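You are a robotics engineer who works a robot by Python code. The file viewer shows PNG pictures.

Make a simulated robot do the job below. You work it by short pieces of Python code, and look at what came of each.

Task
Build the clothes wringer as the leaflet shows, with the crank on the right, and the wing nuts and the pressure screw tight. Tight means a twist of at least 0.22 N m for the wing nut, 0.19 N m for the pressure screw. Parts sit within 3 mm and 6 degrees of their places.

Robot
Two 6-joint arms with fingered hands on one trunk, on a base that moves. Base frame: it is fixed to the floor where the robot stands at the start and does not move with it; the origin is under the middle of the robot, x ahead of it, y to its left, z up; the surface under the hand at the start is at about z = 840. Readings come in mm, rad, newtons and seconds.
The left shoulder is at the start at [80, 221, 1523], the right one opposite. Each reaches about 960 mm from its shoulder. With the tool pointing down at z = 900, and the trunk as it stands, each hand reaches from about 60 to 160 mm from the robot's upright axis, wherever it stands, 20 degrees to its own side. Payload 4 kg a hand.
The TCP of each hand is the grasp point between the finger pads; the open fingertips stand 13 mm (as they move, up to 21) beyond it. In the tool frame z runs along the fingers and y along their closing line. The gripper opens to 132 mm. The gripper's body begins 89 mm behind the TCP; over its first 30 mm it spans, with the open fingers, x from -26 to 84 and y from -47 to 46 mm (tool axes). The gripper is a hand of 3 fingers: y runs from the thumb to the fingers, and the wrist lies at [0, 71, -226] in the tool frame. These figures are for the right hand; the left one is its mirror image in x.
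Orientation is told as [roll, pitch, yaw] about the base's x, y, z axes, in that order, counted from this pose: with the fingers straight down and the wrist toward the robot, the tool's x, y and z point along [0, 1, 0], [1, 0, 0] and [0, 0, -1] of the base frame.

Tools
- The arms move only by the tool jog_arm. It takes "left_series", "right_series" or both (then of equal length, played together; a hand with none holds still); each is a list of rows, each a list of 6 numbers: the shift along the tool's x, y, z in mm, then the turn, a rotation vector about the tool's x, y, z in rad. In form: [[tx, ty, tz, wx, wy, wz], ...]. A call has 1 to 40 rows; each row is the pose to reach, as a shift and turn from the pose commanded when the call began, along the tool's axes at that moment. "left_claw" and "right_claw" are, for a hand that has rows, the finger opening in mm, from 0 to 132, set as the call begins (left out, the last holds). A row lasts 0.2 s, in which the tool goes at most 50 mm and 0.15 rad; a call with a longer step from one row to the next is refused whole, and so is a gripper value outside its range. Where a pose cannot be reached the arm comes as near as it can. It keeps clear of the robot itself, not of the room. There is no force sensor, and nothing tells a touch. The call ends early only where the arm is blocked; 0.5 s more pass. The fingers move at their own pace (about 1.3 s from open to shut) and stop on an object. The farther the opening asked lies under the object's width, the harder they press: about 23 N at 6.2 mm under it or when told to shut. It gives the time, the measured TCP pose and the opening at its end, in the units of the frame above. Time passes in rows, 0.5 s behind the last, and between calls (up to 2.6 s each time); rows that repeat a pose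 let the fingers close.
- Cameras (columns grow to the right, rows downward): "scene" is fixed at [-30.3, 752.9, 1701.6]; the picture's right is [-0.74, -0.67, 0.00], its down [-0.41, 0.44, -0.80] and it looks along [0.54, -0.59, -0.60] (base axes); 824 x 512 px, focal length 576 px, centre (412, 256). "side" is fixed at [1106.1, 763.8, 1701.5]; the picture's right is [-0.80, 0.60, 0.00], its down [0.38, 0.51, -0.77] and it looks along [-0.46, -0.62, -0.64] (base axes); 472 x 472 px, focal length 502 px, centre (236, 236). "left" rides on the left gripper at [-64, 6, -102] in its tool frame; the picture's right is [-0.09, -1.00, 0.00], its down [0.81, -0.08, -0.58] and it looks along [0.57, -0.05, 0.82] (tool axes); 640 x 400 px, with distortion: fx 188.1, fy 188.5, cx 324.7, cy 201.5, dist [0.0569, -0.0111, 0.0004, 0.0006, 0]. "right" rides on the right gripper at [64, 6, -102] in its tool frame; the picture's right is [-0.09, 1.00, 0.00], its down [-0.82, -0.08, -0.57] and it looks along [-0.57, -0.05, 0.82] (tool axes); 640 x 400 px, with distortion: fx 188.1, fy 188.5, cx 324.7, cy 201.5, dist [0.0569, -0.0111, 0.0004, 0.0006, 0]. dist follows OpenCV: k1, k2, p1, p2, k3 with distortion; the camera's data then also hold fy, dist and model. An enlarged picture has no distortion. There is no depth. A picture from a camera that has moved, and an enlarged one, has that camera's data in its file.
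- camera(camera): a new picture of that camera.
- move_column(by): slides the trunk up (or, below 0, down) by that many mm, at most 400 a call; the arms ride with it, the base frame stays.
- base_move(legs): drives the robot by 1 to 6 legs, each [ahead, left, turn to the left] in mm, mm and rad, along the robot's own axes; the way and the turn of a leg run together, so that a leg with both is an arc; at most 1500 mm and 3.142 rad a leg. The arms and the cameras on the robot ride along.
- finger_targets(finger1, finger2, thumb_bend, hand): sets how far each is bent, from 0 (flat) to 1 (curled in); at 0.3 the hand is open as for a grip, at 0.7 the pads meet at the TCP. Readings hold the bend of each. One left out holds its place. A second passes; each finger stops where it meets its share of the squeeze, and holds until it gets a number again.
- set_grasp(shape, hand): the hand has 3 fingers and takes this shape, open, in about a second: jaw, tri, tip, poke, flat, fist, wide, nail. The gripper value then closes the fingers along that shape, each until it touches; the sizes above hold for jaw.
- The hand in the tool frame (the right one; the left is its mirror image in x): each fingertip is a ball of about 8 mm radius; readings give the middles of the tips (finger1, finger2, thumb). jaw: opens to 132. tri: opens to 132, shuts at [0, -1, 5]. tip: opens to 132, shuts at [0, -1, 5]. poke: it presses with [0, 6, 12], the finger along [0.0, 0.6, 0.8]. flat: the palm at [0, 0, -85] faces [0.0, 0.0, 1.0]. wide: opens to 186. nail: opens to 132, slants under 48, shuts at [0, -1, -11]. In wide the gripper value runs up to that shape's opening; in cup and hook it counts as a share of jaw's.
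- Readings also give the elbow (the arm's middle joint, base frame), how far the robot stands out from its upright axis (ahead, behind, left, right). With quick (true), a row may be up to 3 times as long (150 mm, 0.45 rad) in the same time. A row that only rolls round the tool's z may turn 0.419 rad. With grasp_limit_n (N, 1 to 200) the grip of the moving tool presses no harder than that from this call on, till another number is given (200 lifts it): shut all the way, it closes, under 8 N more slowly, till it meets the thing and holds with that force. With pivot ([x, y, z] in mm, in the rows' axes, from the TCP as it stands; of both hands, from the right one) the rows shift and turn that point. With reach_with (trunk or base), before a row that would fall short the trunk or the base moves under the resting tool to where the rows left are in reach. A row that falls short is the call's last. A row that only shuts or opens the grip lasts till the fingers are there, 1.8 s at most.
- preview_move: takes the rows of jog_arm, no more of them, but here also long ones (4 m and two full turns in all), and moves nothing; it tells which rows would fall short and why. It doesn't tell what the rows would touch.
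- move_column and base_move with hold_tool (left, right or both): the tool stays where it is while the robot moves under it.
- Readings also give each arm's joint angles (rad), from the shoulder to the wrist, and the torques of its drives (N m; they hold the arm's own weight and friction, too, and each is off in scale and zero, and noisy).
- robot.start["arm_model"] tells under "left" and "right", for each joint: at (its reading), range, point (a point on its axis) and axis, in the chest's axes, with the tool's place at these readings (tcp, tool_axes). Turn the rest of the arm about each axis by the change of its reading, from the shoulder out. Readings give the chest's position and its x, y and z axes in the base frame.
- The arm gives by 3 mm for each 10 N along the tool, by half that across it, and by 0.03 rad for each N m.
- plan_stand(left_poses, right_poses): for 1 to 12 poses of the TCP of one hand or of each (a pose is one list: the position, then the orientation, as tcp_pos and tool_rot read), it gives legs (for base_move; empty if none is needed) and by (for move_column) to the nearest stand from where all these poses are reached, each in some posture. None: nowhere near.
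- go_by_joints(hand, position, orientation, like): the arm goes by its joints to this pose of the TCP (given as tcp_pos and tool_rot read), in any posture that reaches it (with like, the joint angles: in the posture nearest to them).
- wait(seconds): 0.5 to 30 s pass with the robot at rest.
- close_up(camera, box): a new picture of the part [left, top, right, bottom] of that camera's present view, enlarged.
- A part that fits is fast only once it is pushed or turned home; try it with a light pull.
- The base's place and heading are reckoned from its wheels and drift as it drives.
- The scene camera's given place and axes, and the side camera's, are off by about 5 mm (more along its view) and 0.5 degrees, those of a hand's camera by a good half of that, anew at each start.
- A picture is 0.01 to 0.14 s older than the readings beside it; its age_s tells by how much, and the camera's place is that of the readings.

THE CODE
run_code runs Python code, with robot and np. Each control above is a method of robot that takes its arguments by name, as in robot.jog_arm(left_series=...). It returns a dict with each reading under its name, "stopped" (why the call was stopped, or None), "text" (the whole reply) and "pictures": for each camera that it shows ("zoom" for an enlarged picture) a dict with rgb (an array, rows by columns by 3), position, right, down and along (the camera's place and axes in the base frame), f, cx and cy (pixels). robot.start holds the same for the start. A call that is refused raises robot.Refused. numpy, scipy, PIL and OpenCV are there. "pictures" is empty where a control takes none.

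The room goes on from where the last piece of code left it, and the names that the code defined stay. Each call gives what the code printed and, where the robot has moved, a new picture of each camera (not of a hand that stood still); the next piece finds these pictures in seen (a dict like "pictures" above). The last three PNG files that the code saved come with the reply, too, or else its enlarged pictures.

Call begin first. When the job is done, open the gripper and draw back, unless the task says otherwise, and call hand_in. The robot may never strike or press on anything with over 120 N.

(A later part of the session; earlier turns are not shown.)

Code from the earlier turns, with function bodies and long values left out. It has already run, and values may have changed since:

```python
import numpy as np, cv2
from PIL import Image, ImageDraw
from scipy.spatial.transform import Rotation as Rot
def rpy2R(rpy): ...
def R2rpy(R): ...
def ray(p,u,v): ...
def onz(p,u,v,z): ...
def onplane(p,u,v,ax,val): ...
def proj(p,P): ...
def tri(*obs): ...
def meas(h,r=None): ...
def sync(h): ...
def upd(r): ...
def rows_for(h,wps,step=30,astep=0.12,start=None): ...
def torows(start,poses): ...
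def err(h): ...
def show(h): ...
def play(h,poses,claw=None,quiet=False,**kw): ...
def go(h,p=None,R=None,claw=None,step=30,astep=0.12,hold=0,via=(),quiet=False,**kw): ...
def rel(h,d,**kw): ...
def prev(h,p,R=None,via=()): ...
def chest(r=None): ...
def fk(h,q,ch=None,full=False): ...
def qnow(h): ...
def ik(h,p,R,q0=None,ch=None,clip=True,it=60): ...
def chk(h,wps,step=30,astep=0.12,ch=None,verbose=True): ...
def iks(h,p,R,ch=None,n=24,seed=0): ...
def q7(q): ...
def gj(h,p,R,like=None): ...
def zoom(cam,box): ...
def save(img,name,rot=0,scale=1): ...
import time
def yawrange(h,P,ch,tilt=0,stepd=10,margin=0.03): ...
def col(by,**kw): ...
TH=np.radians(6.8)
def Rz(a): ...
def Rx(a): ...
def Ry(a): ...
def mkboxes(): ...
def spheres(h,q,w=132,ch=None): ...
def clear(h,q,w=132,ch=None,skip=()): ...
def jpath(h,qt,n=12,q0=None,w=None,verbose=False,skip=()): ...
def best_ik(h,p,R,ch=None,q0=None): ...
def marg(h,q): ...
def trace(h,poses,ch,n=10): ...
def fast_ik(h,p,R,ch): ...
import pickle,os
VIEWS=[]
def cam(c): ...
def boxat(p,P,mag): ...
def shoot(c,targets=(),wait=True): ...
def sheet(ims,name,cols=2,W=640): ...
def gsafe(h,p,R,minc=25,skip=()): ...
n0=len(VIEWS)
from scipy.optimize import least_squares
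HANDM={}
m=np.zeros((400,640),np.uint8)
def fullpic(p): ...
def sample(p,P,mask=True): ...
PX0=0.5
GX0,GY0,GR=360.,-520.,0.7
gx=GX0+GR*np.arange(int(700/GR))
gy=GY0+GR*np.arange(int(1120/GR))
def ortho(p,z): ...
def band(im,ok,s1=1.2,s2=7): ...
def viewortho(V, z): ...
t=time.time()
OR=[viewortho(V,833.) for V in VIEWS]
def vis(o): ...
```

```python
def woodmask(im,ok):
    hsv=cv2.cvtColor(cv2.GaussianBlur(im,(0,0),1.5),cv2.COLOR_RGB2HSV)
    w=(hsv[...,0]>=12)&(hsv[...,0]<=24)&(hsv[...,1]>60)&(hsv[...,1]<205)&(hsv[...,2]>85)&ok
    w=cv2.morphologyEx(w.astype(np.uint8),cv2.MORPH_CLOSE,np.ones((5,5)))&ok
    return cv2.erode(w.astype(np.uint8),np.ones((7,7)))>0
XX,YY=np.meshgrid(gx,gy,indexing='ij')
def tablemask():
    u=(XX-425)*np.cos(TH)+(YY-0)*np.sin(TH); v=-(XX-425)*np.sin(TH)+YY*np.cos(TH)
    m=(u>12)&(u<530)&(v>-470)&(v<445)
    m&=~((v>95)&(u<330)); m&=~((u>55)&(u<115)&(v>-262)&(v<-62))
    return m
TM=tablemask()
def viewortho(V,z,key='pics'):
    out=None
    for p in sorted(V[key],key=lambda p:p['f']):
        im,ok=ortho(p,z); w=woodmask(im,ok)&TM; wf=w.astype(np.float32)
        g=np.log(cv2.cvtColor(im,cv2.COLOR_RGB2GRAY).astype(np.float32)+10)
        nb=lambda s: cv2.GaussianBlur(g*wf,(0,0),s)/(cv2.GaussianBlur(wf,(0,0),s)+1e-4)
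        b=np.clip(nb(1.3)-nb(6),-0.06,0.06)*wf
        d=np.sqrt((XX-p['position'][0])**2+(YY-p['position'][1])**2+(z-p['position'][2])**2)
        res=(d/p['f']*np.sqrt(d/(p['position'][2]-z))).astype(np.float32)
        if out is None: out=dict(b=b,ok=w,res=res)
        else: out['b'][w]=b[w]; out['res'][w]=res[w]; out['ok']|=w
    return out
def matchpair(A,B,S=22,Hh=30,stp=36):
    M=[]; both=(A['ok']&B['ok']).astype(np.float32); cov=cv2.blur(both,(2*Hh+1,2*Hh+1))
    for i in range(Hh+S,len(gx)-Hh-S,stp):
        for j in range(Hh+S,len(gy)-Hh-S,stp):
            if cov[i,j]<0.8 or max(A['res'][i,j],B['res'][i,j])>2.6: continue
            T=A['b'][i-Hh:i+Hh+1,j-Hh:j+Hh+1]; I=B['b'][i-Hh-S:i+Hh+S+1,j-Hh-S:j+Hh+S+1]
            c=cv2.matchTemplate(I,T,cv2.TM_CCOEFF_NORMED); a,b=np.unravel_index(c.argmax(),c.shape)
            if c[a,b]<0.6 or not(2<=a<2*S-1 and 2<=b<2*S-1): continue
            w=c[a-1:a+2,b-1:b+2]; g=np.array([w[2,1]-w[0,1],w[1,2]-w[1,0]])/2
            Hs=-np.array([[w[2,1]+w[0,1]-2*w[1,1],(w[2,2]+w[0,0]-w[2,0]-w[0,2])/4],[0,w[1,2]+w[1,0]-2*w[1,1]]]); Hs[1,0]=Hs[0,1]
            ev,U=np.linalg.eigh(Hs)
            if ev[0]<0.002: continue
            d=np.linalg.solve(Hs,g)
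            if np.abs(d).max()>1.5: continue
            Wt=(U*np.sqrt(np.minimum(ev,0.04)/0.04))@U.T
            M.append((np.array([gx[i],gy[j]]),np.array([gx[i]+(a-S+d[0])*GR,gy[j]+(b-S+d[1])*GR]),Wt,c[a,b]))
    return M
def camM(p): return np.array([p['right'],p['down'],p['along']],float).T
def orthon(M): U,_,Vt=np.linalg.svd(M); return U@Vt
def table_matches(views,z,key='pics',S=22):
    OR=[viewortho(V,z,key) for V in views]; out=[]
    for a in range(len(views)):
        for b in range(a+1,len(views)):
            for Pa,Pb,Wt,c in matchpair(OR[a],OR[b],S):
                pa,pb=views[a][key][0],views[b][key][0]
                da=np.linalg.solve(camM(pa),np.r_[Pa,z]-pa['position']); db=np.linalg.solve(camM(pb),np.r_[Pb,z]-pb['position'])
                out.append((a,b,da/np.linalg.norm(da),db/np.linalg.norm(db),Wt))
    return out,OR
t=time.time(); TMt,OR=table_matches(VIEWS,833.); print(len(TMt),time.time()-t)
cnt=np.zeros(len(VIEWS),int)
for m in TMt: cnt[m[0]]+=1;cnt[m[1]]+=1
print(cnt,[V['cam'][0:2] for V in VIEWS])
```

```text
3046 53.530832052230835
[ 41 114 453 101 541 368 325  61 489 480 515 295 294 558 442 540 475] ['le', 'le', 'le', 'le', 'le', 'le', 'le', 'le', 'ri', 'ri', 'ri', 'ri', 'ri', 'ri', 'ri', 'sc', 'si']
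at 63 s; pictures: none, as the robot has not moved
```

```python
sift=cv2.SIFT_create(nfeatures=2500,contrastThreshold=0.02)
def camdirs(p,uv):
    uv=np.asarray(uv,float)
    if p.get('dist') is not None:
        K=np.array([[p['f'],0,p['cx']],[0,p['fy'],p['cy']],[0,0,1.]])
        xy=cv2.undistortPointsIter(uv[:,None,:],K,np.array(p['dist'],float),None,None,(3,50,1e-9))[:,0]
    else: xy=(uv-[p['cx'],p['cy']])/p['f']
    d=np.c_[xy,np.ones(len(xy))]; return d/np.linalg.norm(d,axis=1)[:,None]
def feats(V):
    D=[];F=[];SG=[]
    for p in V['pics']:
        g=cv2.cvtColor(p['rgb'].astype(np.uint8),cv2.COLOR_RGB2GRAY); k,f=sift.detectAndCompute(g,None)
        if f is None: continue
        uv=np.array([x.pt for x in k])+0.25; sz=np.array([x.size for x in k]); d=camdirs(p,uv); keep=sz<14
        if V['cam'] in HANDM:
            w=proj(fullpic(p),p['position']+100*d@camM(p).T); keep&=HANDM[V['cam']][np.clip(w[:,1],0,399).astype(int),np.clip(w[:,0],0,639).astype(int)]==0
        f=np.sqrt(f/f.sum(1,keepdims=True))
        D.append(d[keep]);F.append(f[keep]);SG.append(((0.25+0.06*sz)/p['f'])[keep])
    return np.vstack(D),np.vstack(F).astype(np.float32),np.concatenate(SG)
FE=[feats(V) for V in VIEWS]; SM=[]
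for a in range(len(VIEWS)):
    for b in range(a+1,len(VIEWS)):
        pa,pb=VIEWS[a]['pics'][0],VIEWS[b]['pics'][0]
        da=FE[a][0]@camM(pa).T; db=FE[b][0]@camM(pb).T; t=pb['position']-pa['position']; L=np.linalg.norm(t); t=t/L
        sim=FE[a][1]@FE[b][1].T
        n=np.cross(t,da); n/=np.linalg.norm(n,axis=1)[:,None]; ep=np.abs(n@db.T)
        j=sim.argmax(1); s1=sim[np.arange(len(j)),j]; far=(db[j]@db.T)<np.cos(0.01); s2=np.where(far,sim,-1).max(1)
        good=(np.sqrt(2-2*np.clip(s1,0,1))<0.8*np.sqrt(2-2*np.clip(s2,0,1)))&(s1>0.9)&(ep[np.arange(len(j)),j]<0.025)&((da@t)>(db[j]@t))&(np.abs(da@t)<0.95)
        for i in np.where(good)[0]: SM.append((a,b,FE[a][0][i],FE[b][0][j[i]],np.hypot(FE[a][2][i],FE[b][2][j[i]])))
print(len(SM))
CAMS=['left','right','scene','side']
def solveBA(views,TMt,SM,x0=None,sp=0.5,sr=0.002):
    n=len(views); P0=np.array([V['pics'][0]['position'] for V in views]); M0=np.array([orthon(camM(V['pics'][0])) for V in views])
    ci=np.array([CAMS.index(V['cam']) for V in views]); hand=ci<2
    ta,tb=np.array([m[0] for m in TMt]),np.array([m[1] for m in TMt]); tda,tdb,tW=[np.array([m[k] for m in TMt]) for k in(2,3,4)]
    sa,sb=np.array([m[0] for m in SM]),np.array([m[1] for m in SM]); sda,sdb,ss=[np.array([m[k] for m in SM]) for k in(2,3,4)]
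    def poses(x):
        d=x[:24].reshape(4,6)[ci]+x[25:].reshape(n,6)*hand[:,None]
        return P0+np.einsum('nij,nj->ni',M0,d[:,:3]), M0@Rot.from_rotvec(d[:,3:]/300).as_matrix()
    def parts(x):
        P,M=poses(x); z=833+x[24]
        def hit(i,d): w=np.einsum('nij,nj->ni',M[i],d); return (P[i]+w*((z-P[i][:,2])/w[:,2])[:,None])[:,:2]
        r1=np.einsum('nij,nj->ni',tW,hit(ta,tda)-hit(tb,tdb))
        wa=np.einsum('nij,nj->ni',M[sa],sda); wb=np.einsum('nij,nj->ni',M[sb],sdb); t=P[sb]-P[sa]; t/=np.linalg.norm(t,axis=1)[:,None]
        na=np.cross(t,wa); nb=np.cross(t,wb)
        r2=(na*wb).sum(1)/np.sqrt(((na**2).sum(1)+(nb**2).sum(1))/2)/ss
        return r1,r2
    def rob(r,c): return np.sign(r)*c*np.sqrt(np.log1p((r/c)**2))
    def fun(x,c):
        r1,r2=parts(x)
        return np.r_[rob(r1.ravel()/0.5,c)*0.5,rob(r2,c)*0.5,(x[:24].reshape(4,6)/np.array([[3,3,3,1.6,1.6,1.6]]*2+[[6,6,12,3,3,3]]*2)).ravel(),(x[25:].reshape(n,6)/np.array([sp]*3+[sr*300]*3)).ravel()]
    x=np.zeros(25+6*n) if x0 is None else x0
    for c in ((8,2,1) if x0 is None else (1,)):
        s=least_squares(fun,x,args=(c,),max_nfev=15); x=s.x
    r1,r2=parts(x); print('table med',np.median(np.abs(r1),0),'sift med',np.median(np.abs(r2)),'ZT',833+x[24])
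    cov=np.linalg.inv(s.jac.T@s.jac); print('mounts\n',x[:24].reshape(4,6),'\nsd\n',np.sqrt(np.diag(cov))[:24].reshape(4,6)); print('per view\n',x[25:].reshape(n,6).round(2))
    return x,poses(x)
t=time.time(); xBA,(PB,MB)=solveBA(VIEWS,TMt,SM); print(time.time()-t)
```

```text
5655
table med [0.057 0.091] sift med 0.3353612792383809 ZT 838.8271346137204
mounts
 [[-0.452  0.732 -0.579  0.572 -0.637 -1.321]
 [-1.202 -0.373 -3.826  0.96   0.498  0.032]
 [-3.982 -3.792  2.608  0.531 -1.185  0.   ]
 [-1.785  1.76   4.864 -0.049  0.639  0.866]] 
sd
 [[0.344 0.687 1.014 0.265 0.29  0.302]
 [0.322 0.751 1.013 0.285 0.294 0.32 ]
 [1.173 1.268 1.402 0.199 0.275 0.203]
 [1.175 1.185 1.313 0.165 0.28  0.194]]
per view
 [[ 0.11  0.1   0.41 -0.19  0.23  0.24]
 [-0.53  0.1  -0.02  0.   -0.08 -0.1 ]
 [ 0.62  0.29  0.14  0.11  0.44 -0.18]
 [-0.23  0.26 -0.13 -0.17 -0.26 -0.08]
 [ 0.32 -0.31  0.29  0.22 -0.5  -0.1 ]
 [-0.23 -0.73 -0.01  0.31  0.17  0.38]
 [-0.11  0.53 -0.6  -0.39  0.08 -0.13]
 [ 0.03 -0.21 -0.1   0.19 -0.18 -0.21]
 [-0.06 -0.12 -0.14  0.06  0.07 -0.15]
 [-0.07 -0.08 -0.17  0.16 -0.13 -0.31]
 [ 0.04 -0.25  0.2   0.23  0.24  0.18]
 [-0.09  0.25  0.78 -0.08  0.11  0.22]
 [-0.18  0.01 -1.05 -0.08 -0.53  0.08]
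 [-0.06  0.01  0.77 -0.29 -0.13  0.09]
 [ 0.38  0.19 -0.5   0.14  0.44 -0.11]
 [ 0.    0.    0.    0.    0.    0.  ]
 [ 0.    0.    0.    0.    0.    0.  ]]
24.3712317943573
at 63 s; pictures: none, as the robot has not moved
```

```python
ZT=833+xBA[24]
MOUNT={c:xBA[:24].reshape(4,6)[i].copy() for i,c in enumerate(CAMS)}
ODO={'R':np.eye(3),'t':np.zeros(3)}    # world = R @ reported + t
def setpose(p,P,M):
    q=dict(p); q.update(position=P,right=M[:,0],down=M[:,1],along=M[:,2]); return q
def fix(p,c):
    M=orthon(camM(p)); d=MOUNT[c]; P=p['position']+M@d[:3]; M=M@Rot.from_rotvec(d[3:]/300).as_matrix()
    if c in('left','right'): P=ODO['R']@P+ODO['t']; M=ODO['R']@M
    q=setpose(p,P,M); q['cam']=c; return q
for i,V in enumerate(VIEWS): V['c']=[setpose(p,PB[i],MB[i]) for p in V['pics']]
FIXED={'scene':VIEWS[15]['c'][0],'side':VIEWS[16]['c'][0]}
from PIL import ImageFont
try: FONT=ImageFont.load_default(size=12)
except Exception: FONT=ImageFont.load_default()
def bestpic(V,P):
    b=None
    for p in V['c']:
        _,ok=sample(p,np.array(P,float).reshape(1,1,3))
        if ok.all() and (b is None or p['f']>b['f']): b=p
    return b
def planeview(p,o,ex,ey,hx,hy=None,px=500,grid=10,lines=(),label='',a0=(0,0),gain=1):
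    # picture right = ex, picture up = ey
    hy=hy or hx; res=2*hx/px; a=(np.arange(px)+0.5)*res-hx; b=hy-(np.arange(int(2*hy/res))+0.5)*res
    A,B=np.meshgrid(a,b); o=np.array(o,float); ex=np.array(ex,float); ey=np.array(ey,float)
    im,ok=sample(p,o+A[...,None]*ex+B[...,None]*ey,False); im[~ok]=0
    if gain!=1: im=(255*(im/255.)**(1/gain)).astype(np.uint8)
    I=Image.fromarray(im); D=ImageDraw.Draw(I,'RGBA')
    X=lambda x:(x+hx)/res-0.5; Y=lambda y:(hy-y)/res-0.5
    if grid:
        for g in np.arange(np.ceil((a0[0]-hx)/grid)*grid,a0[0]+hx,grid): D.line([X(g-a0[0]),0,X(g-a0[0]),I.height],fill=(0,255,255,70)); D.text((X(g-a0[0])+2,I.height-14),f'{g:g}',fill=(255,255,255),font=FONT,stroke_width=1,stroke_fill=(0,0,0))
        for g in np.arange(np.ceil((a0[1]-hy)/grid)*grid,a0[1]+hy,grid): D.line([0,Y(g-a0[1]),I.width,Y(g-a0[1])],fill=(0,255,255,70)); D.text((2,Y(g-a0[1])-13),f'{g:g}',fill=(255,255,255),font=FONT,stroke_width=1,stroke_fill=(0,0,0))
    n=np.cross(ex,ey); C=p['position']
    for L in lines:
        L=np.array(L,float); s=((o-C)@n)/((L-C)@n); Q=C+(L-C)*s[:,None]-o
        D.line([(X(q@ex),Y(q@ey)) for q in Q],fill=(255,0,255,230))
    D.text((40,2),label,fill=(255,255,0),font=FONT,stroke_width=1,stroke_fill=(0,0,0))
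    return np.array(I)
def crop(p,P,half,px=500,lines=(),label='',grid=None,gain=1):
    # view plane through P square to the line of sight, upright
    P=np.array(P,float); d=P-p['position']; d/=np.linalg.norm(d); up=np.array([0,0,1.]) if abs(d[2])<0.95 else np.array([1.,0,0])
    ex=np.cross(d,up); ex/=np.linalg.norm(ex); ey=np.cross(ex,d)
    CROPS[label]=(p,P,ex,ey)
    return planeview(p,P,ex,ey,half,px=px,grid=grid,lines=lines,label=label,gain=gain)
CROPS={}
def cobs(label,a,b):
    p,P,ex,ey=CROPS[label]; u,v=proj(p,P+a*ex+b*ey)[0]; return (p,u,v)
ims=[]
for n,P in (('L',[719,18,1123]),('R',[796,-273,1123])):
    for i in (5,11,12,15,16):
        p=bestpic(VIEWS[i],P)
        if p is not None: ims.append(crop(p,P,25,380,label=f'{n}{i}',grid=5))
sheet(ims,'a.png',4,380)
```

```text
at 63 s; pictures: a.png
```

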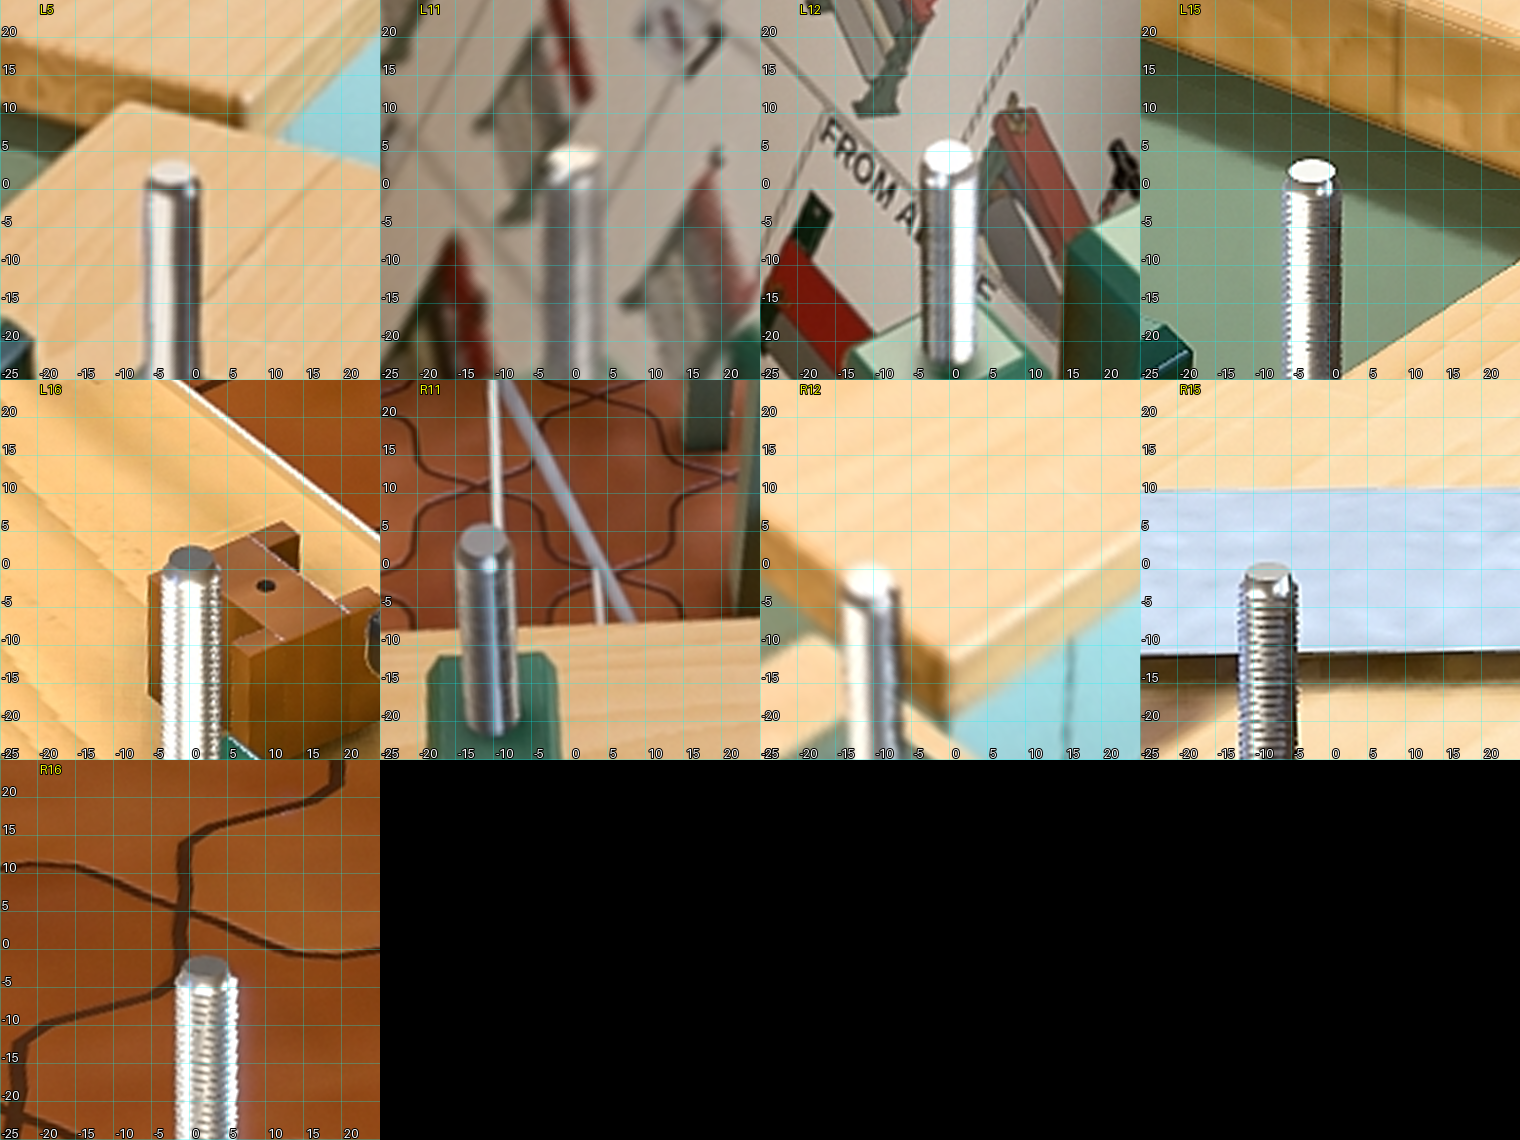

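```python
SHEETS={}
def T_plane(p,o,ex,ey,hx,hy=None,px=500,**kw):
    im=planeview(p,o,ex,ey,hx,hy,px,**kw); return dict(rgb=im,p=p,o=np.array(o,float),ex=np.array(ex,float),ey=np.array(ey,float),hx=hx,hy=hy or hx,px=px)
def T_crop(p,P,half,px=500,hy=None,up=None,**kw):
    P=np.array(P,float); d=P-p['position']; d/=np.linalg.norm(d)
    up=np.array(up,float) if up is not None else (np.array([0,0,1.]) if abs(d[2])<0.95 else np.array([1.,0,0]))
    ex=np.cross(d,up); ex/=np.linalg.norm(ex); ey=np.cross(ex,d); kw.setdefault('grid',None)
    return T_plane(p,P,ex,ey,half,hy,px,**kw)
def tsheet(T,name='a',cols=3):
    W=T[0]['px']; sheet(T,name+'.png',cols,W); SHEETS[name]=(T,cols,W,max(t['rgb'].shape[0] for t in T))
def ppt(name,x,y):
    T,cols,W,H=SHEETS[name]; t=T[int(y//H)*cols+int(x//W)]; res=2*t['hx']/W
    return t, t['o']+((x%W)*res-t['hx'])*t['ex']+(t['hy']-(y%H)*res)*t['ey']
def pk(name,x,y):
    t,X=ppt(name,x,y); u,v=proj(t['p'],X)[0]; return (t['p'],u,v)
def tr(name,*xy): return tri(*[pk(name,x,y) for x,y in xy])
T=[]
for n,P in (('L',[719,18,1123]),('R',[796,-273,1123])):
    for i in (5,11,12,15,16):
        p=bestpic(VIEWS[i],P)
        if p is not None: T.append(T_crop(p,P,25,380))
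SHEETS['a']=(T,4,380,380)
SL,e=tr('a',(172,172),(573,158),(948,156),(1311,171),(191,560)); print(SL,e)
SR,e=tr('a',(483,541),(868,576),(1267,572),(205,968)); print(SR,e)
FC=(SL+SR)/2; print(FC,np.linalg.norm(SL-SR),np.degrees(np.arctan2(*(SR-SL)[[0,1]]*[1,-1])))
FC[2]=0
F=Rz(TH)
def W(u,v,z): return FC+F@np.array([u,v,0.])+np.array([0,0,z])
def Fr(P): return F.T@(np.array(P)-FC)
T=[]
for v in (146,-146):
    for i in (5,11,12,15,16):
        p=bestpic(VIEWS[i],W(0,v,1085))
        if p is not None: T.append(T_crop(p,W(0,v,1085),42,500,label=f'{i}',gain=1.5))
tsheet(T,'a',3)
```

```text
[ 720.086   20.478 1126.464] [0.1, 0.1, 0.1, 0.1, 0.1]
[ 797.483 -261.439 1126.465] [0.3, 0.6, 0.2, 0.1]
[ 758.784 -120.48  1126.464] 292.3479824522575 15.3516271029289
at 63 s; pictures: a.png
```

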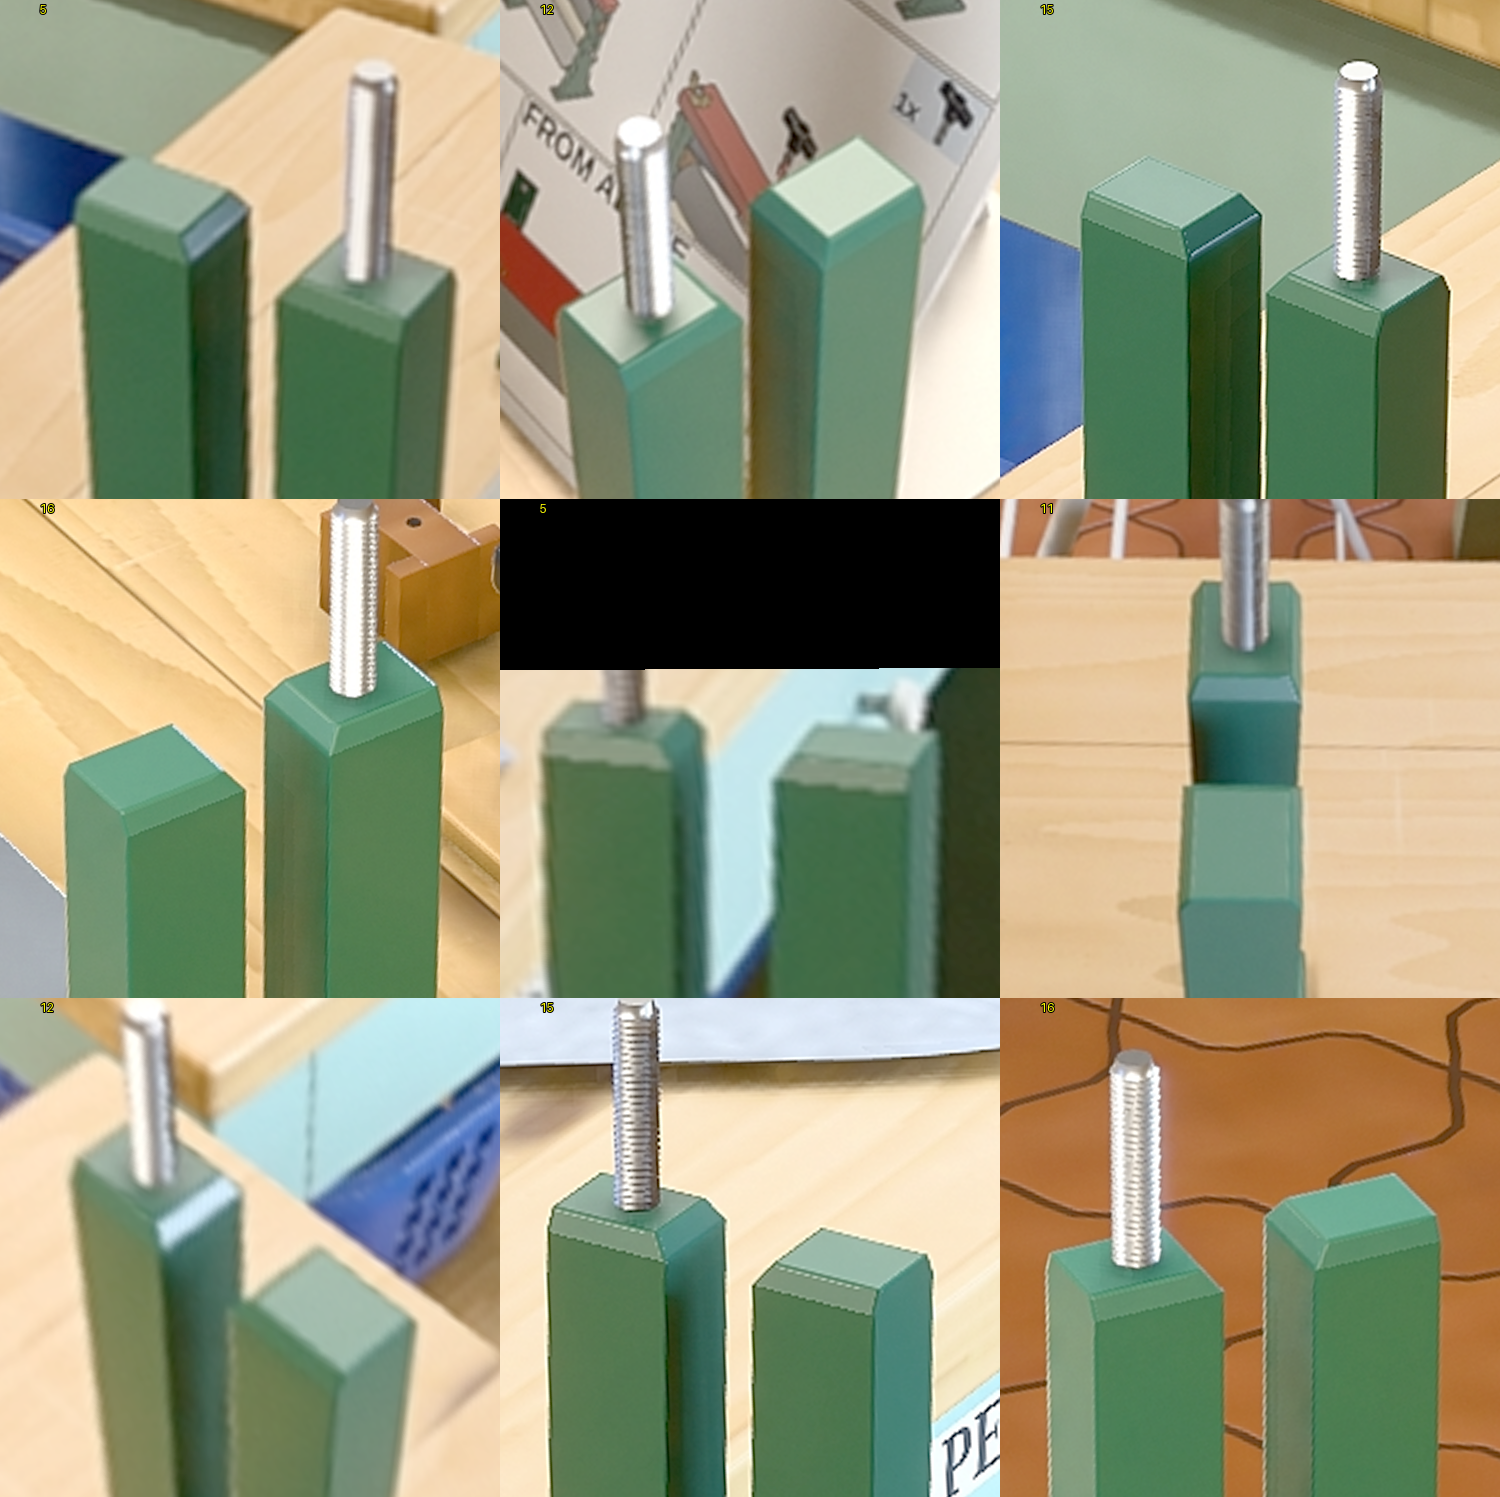

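```python
pts={'Lr top +u+v':[(1089,191),(122,812),(857,137)],'Lr top +u-v':[(1147,156),(69,765),(912,182)],'Lr top -u-v':[(1240,194),(172,724),(830,238)],'Lr top -u+v':[(1182,231),(225,770),(771,189)],
'Lr ch -u+v':[(1188,261),(245,791)],'Lr ch +u+v':[(1082,214),(128,836)],'Lf ch +u+v':[(1267,293),(330,756)],'Lf ch -u+v':[(1378,338),(443,707)],
'Rr ch -u+v':[(665,1262),(1223,1292),(1190,700)],'Rr ch +u+v':[(548,1234),(1094,1323)],'Rf ch +u+v':[(753,1286),(1317,1269)],'Rf ch -u+v':[(873,1315),(1440,1240)]}
X={}
for k,v in pts.items():
    X[k],e=tr('a',*v); print(k,Fr(X[k]).round(1),e)
a=(X['Lr ch -u+v']+X['Lf ch +u+v'])/2; b=(X['Rr ch -u+v']+X['Rf ch +u+v'])/2
print(np.degrees(np.arctan2(b[0]-a[0],a[1]-b[1])),np.linalg.norm(a-b))
```

```text
Lr top +u+v [  29.6  152.9 1088.5] [0.1, 0.1, 0.1]
Lr top +u-v [  29.8  137.9 1088.8] [0.2, 0.7, 0.7]
Lr top -u-v [   9.8  137.1 1088.6] [0.3, 0.1, 0.2]
Lr top -u+v [   9.4  152.5 1088.3] [0.2, 0.2, 0.3]
Lr ch -u+v [   6.5  154.4 1084.2] [0.0, 0.0]
Lr ch +u+v [  29.8  154.8 1084.8] [0.1, 0.1]
Lf ch +u+v [ -10.6  154.3 1084.4] [0.0, 0.0]
Lf ch -u+v [ -34.   153.9 1084.7] [0.2, 0.2]
Rr ch -u+v [  10.  -135.3 1084.4] [0.2, 0.2, 0.2]
Rr ch +u+v [  33.3 -135.2 1084. ] [0.2, 0.2]
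Rf ch +u+v [  -7.4 -135.1 1084.6] [0.3, 0.3]
Rf ch -u+v [ -30.3 -135.4 1084.7] [0.1, 0.1]
7.4675841723205805 289.58337806909475
at 63 s; pictures: none, as the robot has not moved
```

```python
TH=np.radians(7.48); F=Rz(TH); EU,EV,EZ=F[:,0],F[:,1],F[:,2]
def views_of(P,ids=None,n=6):
    out=[]
    for i,V in enumerate(VIEWS):
        if 'c' not in V or (ids is not None and i not in ids): continue
        p=bestpic(V,P)
        if p is not None: out.append((np.linalg.norm(P-p['position'])/p['f'],i,p))
    out.sort(key=lambda x:x[0]); return [(i,p) for _,i,p in out[:n]]
T=[]
for P in ([474,100,870],[534,135,870],[430,438,872],[492,445,872]):
    P=np.array(P,float)
    for i,p in views_of(P,n=4): T.append(T_crop(p,P,55,400,label=f'{i}'))
tsheet(T,'a',4)
T=[T_plane(p,W(0,154.3,960),-EU,EZ,60,px=500,a0=(0,960),label=str(i),gain=1.5) for i,p in views_of(W(0,154,950),ids=(4,5,6,15,16),n=3)]
tsheet(T,'b',3)
```

```text
at 63 s; pictures: a.png, b.png
```

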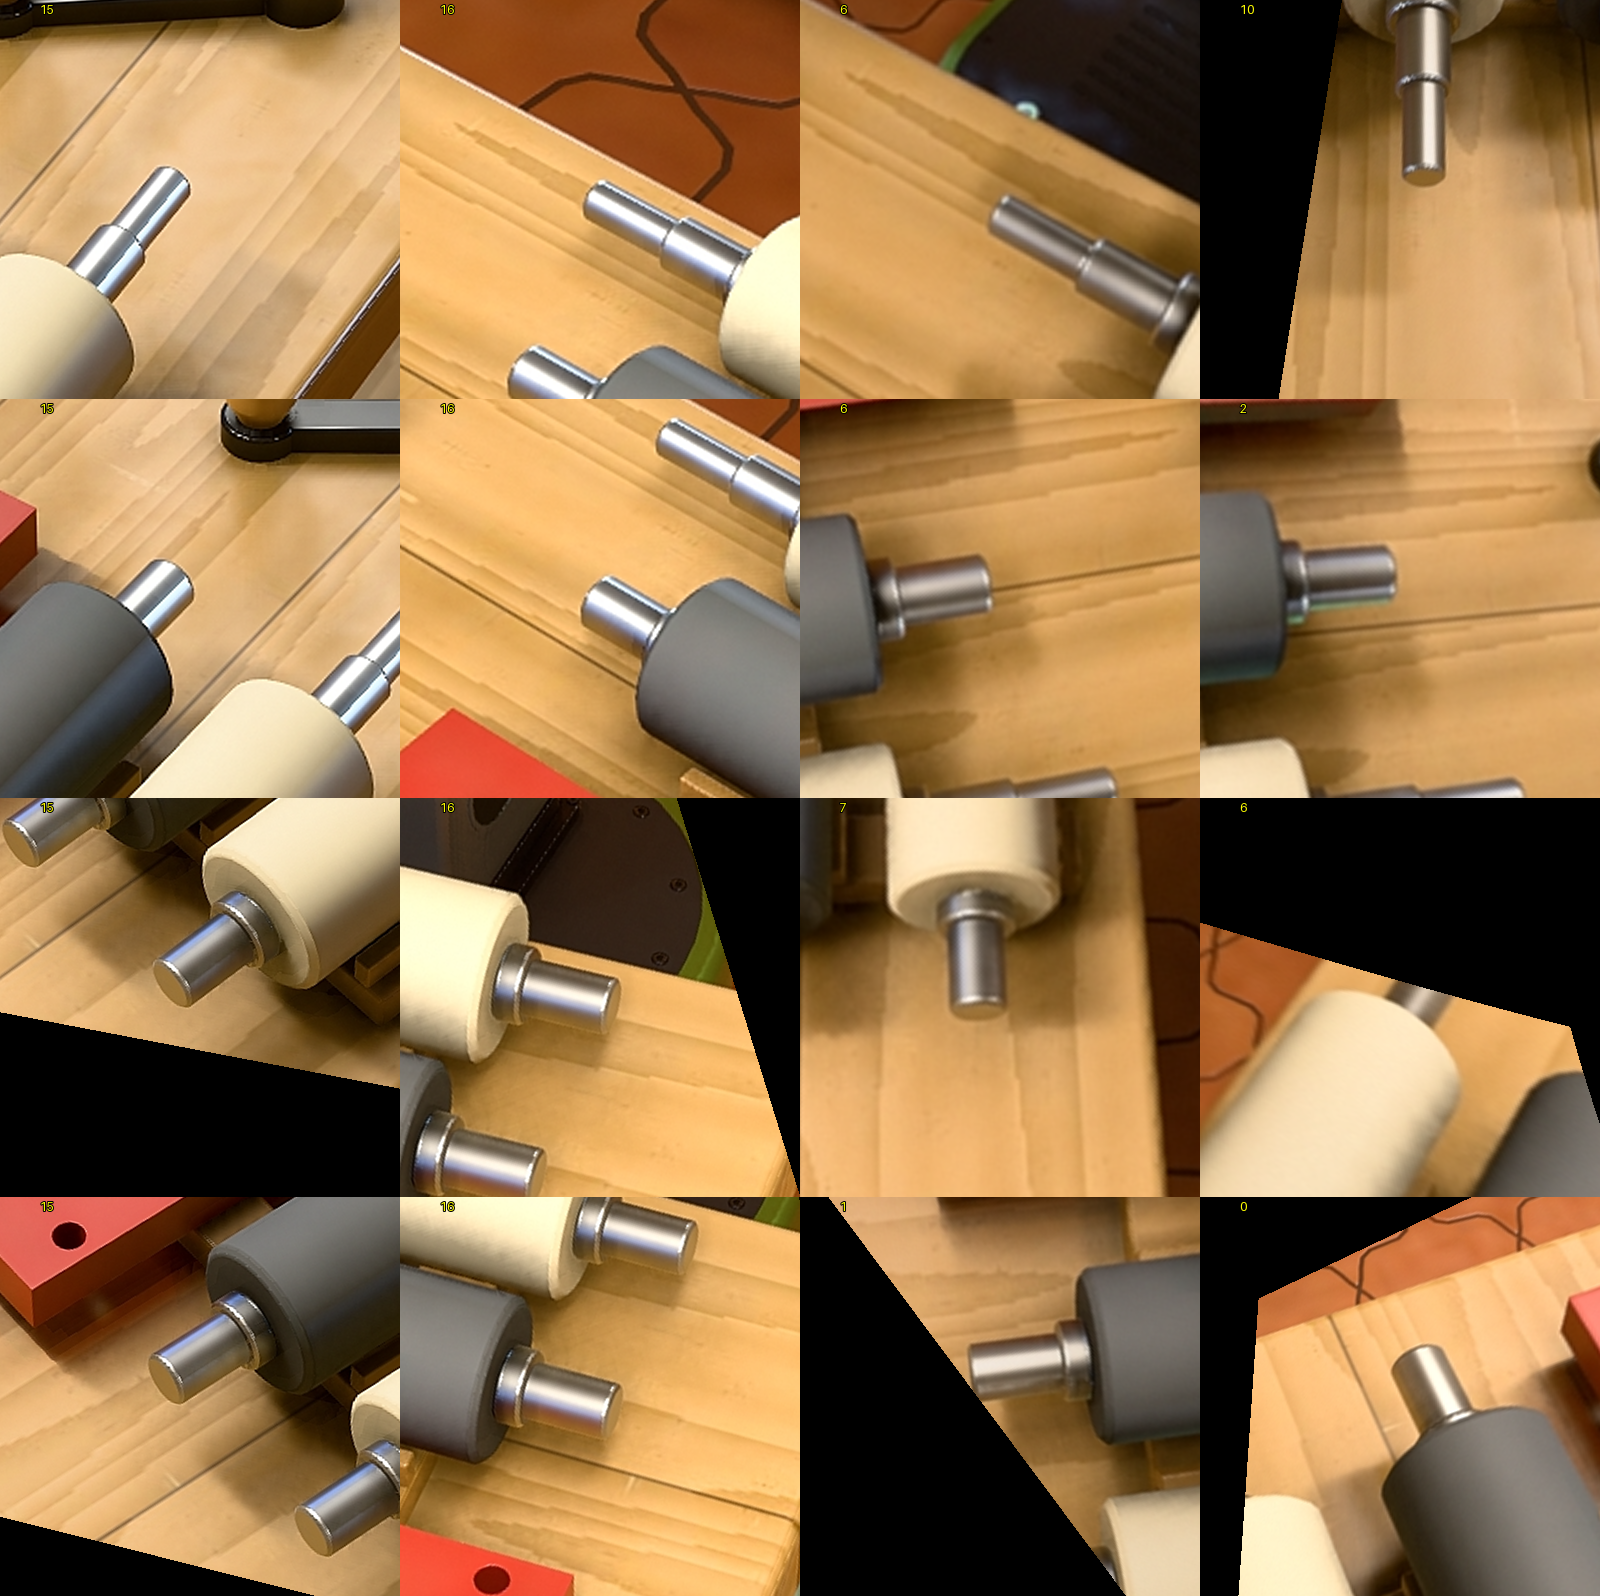

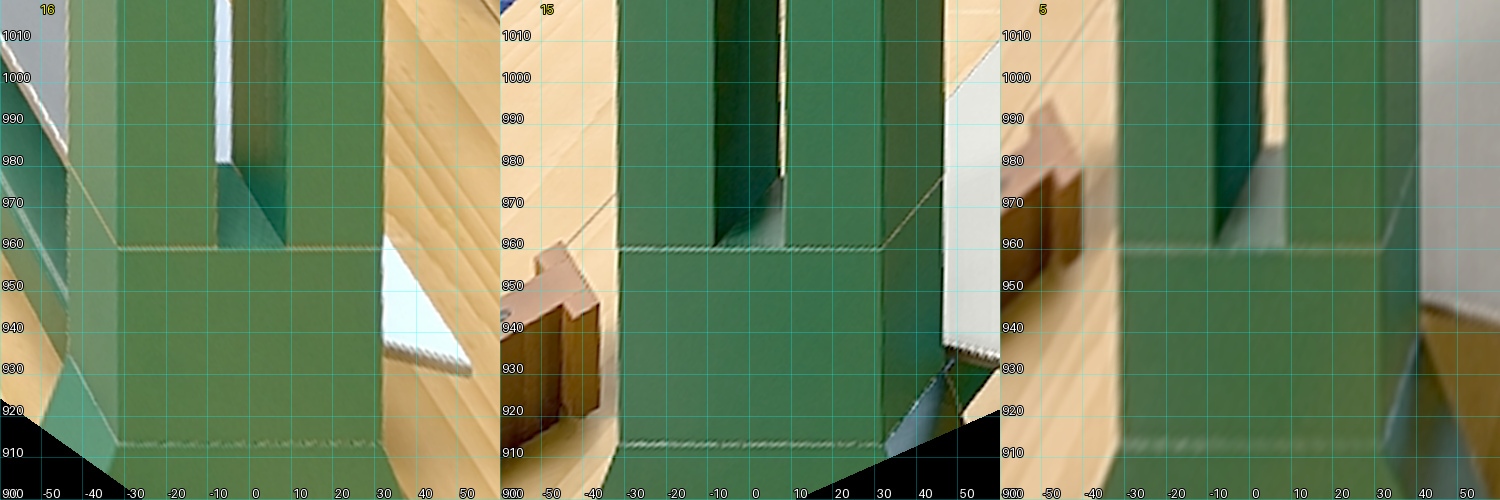

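```python
CL,e=tr('a',(174,983),(611,1006),(977,1010)); print('cream L',CL,Fr(CL),e)
CR,e=tr('a',(175,181),(596,199),(999,213),(1424,176)); print('cream R',CR,Fr(CR),e)
DL,e=tr('a',(169,1378),(611,1411),(975,1374)); print('dark L',DL,Fr(DL),e)
DR,e=tr('a',(177,578),(595,599),(990,583),(1395,571)); print('dark R',DR,Fr(DR),e)
T=[]
for P in ([632,152,865],[560,440,865],[593,302,872],[670,165,855],[650,440,855],[665,305,875]):
    P=np.array(P,float)
    for i,p in views_of(P,n=4): T.append(T_crop(p,P,50,400,label=f'{i}',gain=1.3))
tsheet(T[:12],'a',4);tsheet(T[12:],'b',4)
```

```text
cream L [435.474 443.576 876.958] [-247.13   601.345  876.958] [0.6, 0.3, 0.4]
cream R [479.807 104.341 877.028] [-247.336  259.225  877.028] [0.5, 0.2, 0.2, 0.2]
dark L [498.77  451.546 877.101] [-183.335  601.007  877.101] [0.6, 0.3, 0.3]
dark R [539.794 138.754 876.93 ] [-183.38   285.536  876.93 ] [0.5, 0.5, 0.4, 0.7]
at 63 s; pictures: a.png, b.png
```

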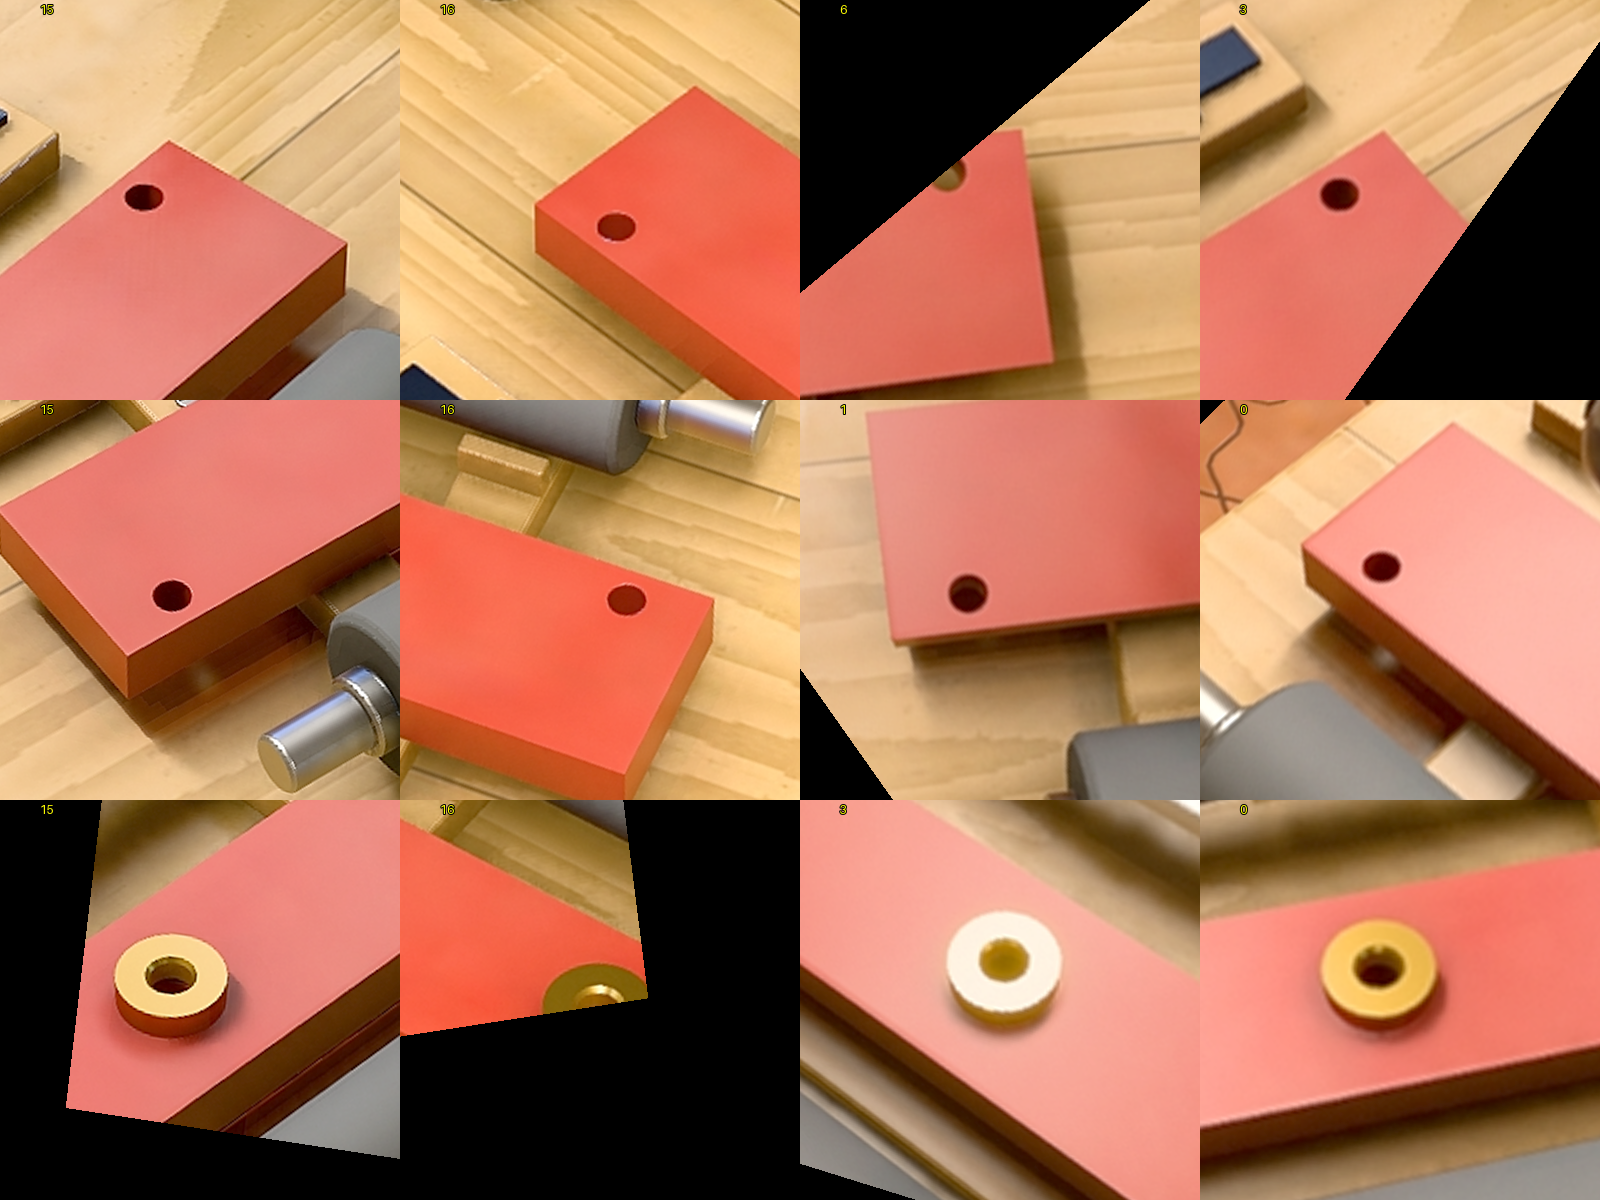

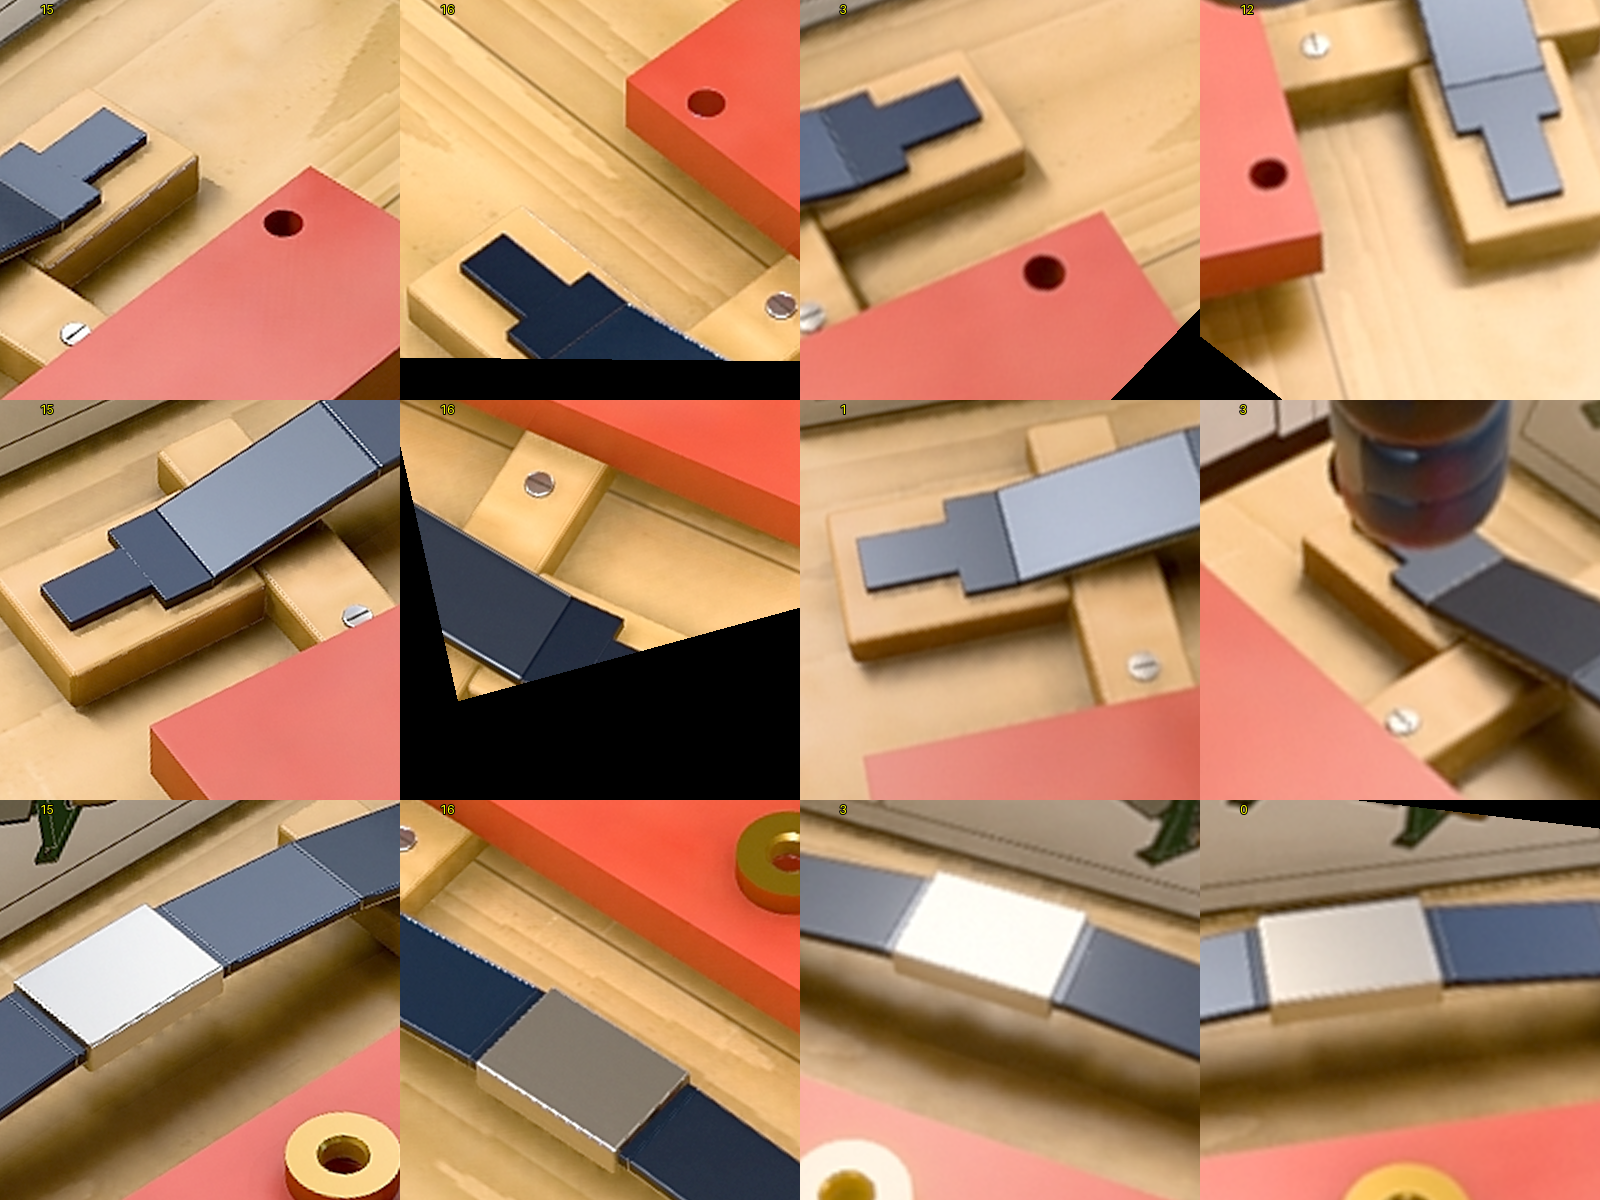

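```python
def rep(sh,d):
    for k,v in d.items():
        X[k],e=tr(sh,*v); print(k.ljust(16),X[k].round(1),Fr(X[k]).round(1),e)
rep('a',{'bar holeR':[(144,197),(616,227),(1339,194)],'bar holeL':[(172,595),(627,600),(968,593),(1381,566)],
'bar +u-v':[(169,141),(535,204),(1022,129),(1384,131)],'bar -u-v':[(347,243),(695,87),(1053,361)],'bar -u+v':[(128,655),(713,600),(892,640),(1303,546)],'bar +u+v':[(626,773),(866,412),(1454,423)],
'boss':[(171,975),(1004,960),(1379,968)]})
print('bar bottom',onplane(*pk('a',128,697),0,X['bar -u+v'][0]))
rep('b',{'sp R +u':[(104,108),(461,264),(959,77),(1563,190)],'sp R -u':[(146,135),(503,234),(981,116),(1508,201)],'sp R sh +u':[(21,142),(508,332),(866,91),(1560,112)],'sp R sh -u':[(101,195),(589,273),(908,166),(1457,130)],
'sp L +u':[(41,588),(857,538)],'sp L -u':[(74,622),(866,587)],'sp L sh -u':[(166,602),(966,591)],
'cl +u-v':[(147,905),(478,1063),(1087,914),(1422,897)],'cl -u-v':[(223,967),(551,989),(1053,995),(1440,982)],'cl -u+v':[(89,1048),(689,1075),(897,953),(1271,1003)],'cl +u+v':[(14,984),(615,1151),(938,871),(1260,917)]})
print('clamp bottom',onplane(*pk('b',90,1072),0,X['cl -u+v'][0]))
T=[]
for P in ([874,-37,862],[540,-300,862],[528,-151,855],[520,-86,855],[537,-221,890]):
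    P=np.array(P,float)
    for i,p in views_of(P,n=4): T.append(T_crop(p,P,38,400,label=f'{i}',gain=1.3))
tsheet(T[:8],'a',4);tsheet(T[8:],'b',4)
```

```text
bar holeR        [637.7 165.8 870.8] [-82.8 299.6 870.8] [0.1, 0.0, 0.1]
bar holeL        [560.5 447.9 870.9] [-122.6  589.4  870.9] [0.3, 0.1, 0.3, 0.2]
bar +u-v         [648.9 147.2 870.7] [-74.1 279.7 870.7] [0.1, 0.1, 0.2, 0.1]
bar -u-v         [592.  139.8 870.4] [-131.5  279.8  870.4] [0.1, 0.1, 0.1]
bar -u+v         [549.3 466.  870.2] [-131.4  608.8  870.2] [0.3, 0.2, 0.4, 0.4]
bar +u+v         [606.1 473.7 870.5] [-74.1 609.  870.5] [0.6, 0.4, 0.5]
boss             [598.9 306.6 878.8] [-102.9  444.3  878.8] [0.1, 0.2, 0.3]
bar bottom [549.27  466.059 853.571]
sp R +u          [710.8 162.4 856.2] [-10.8 286.7 856.2] [0.2, 0.2, 0.0, 0.2]
sp R -u          [696.5 160.7 856. ] [-25.1 286.9 856. ] [0.2, 0.2, 0.4, 0.1]
sp R sh +u       [714.1 187.  856.3] [ -4.3 310.6 856.3] [0.4, 0.2, 0.3, 0.4]
sp R sh -u       [686.8 183.7 856.3] [-31.8 311.  856.3] [0.4, 0.2, 0.2, 0.3]
sp L +u          [670.3 474.8 855.7] [-10.2 601.7 855.7] [0.4, 0.4]
sp L -u          [654.5 472.7 858.2] [-26.2 601.7 858.2] [0.4, 0.4]
sp L sh -u       [653.  448.2 855.2] [-30.9 577.6 855.2] [0.2, 0.2]
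cl +u-v          [700.7 298.1 875.9] [ -3.1 422.6 875.9] [0.4, 0.5, 0.3, 0.9]
cl -u-v          [671.6 294.1 875.2] [-32.5 422.4 875.2] [0.2, 0.1, 0.9, 0.9]
cl -u+v          [665.8 336.8 874.7] [-32.6 465.5 874.7] [0.3, 0.5, 0.8, 0.4]
cl +u+v          [695.2 341.1 875.9] [ -3.  465.9 875.9] [0.6, 0.2, 0.4, 0.5]
clamp bottom [665.842 337.075 866.453]
at 63 s; pictures: a.png, b.png
```

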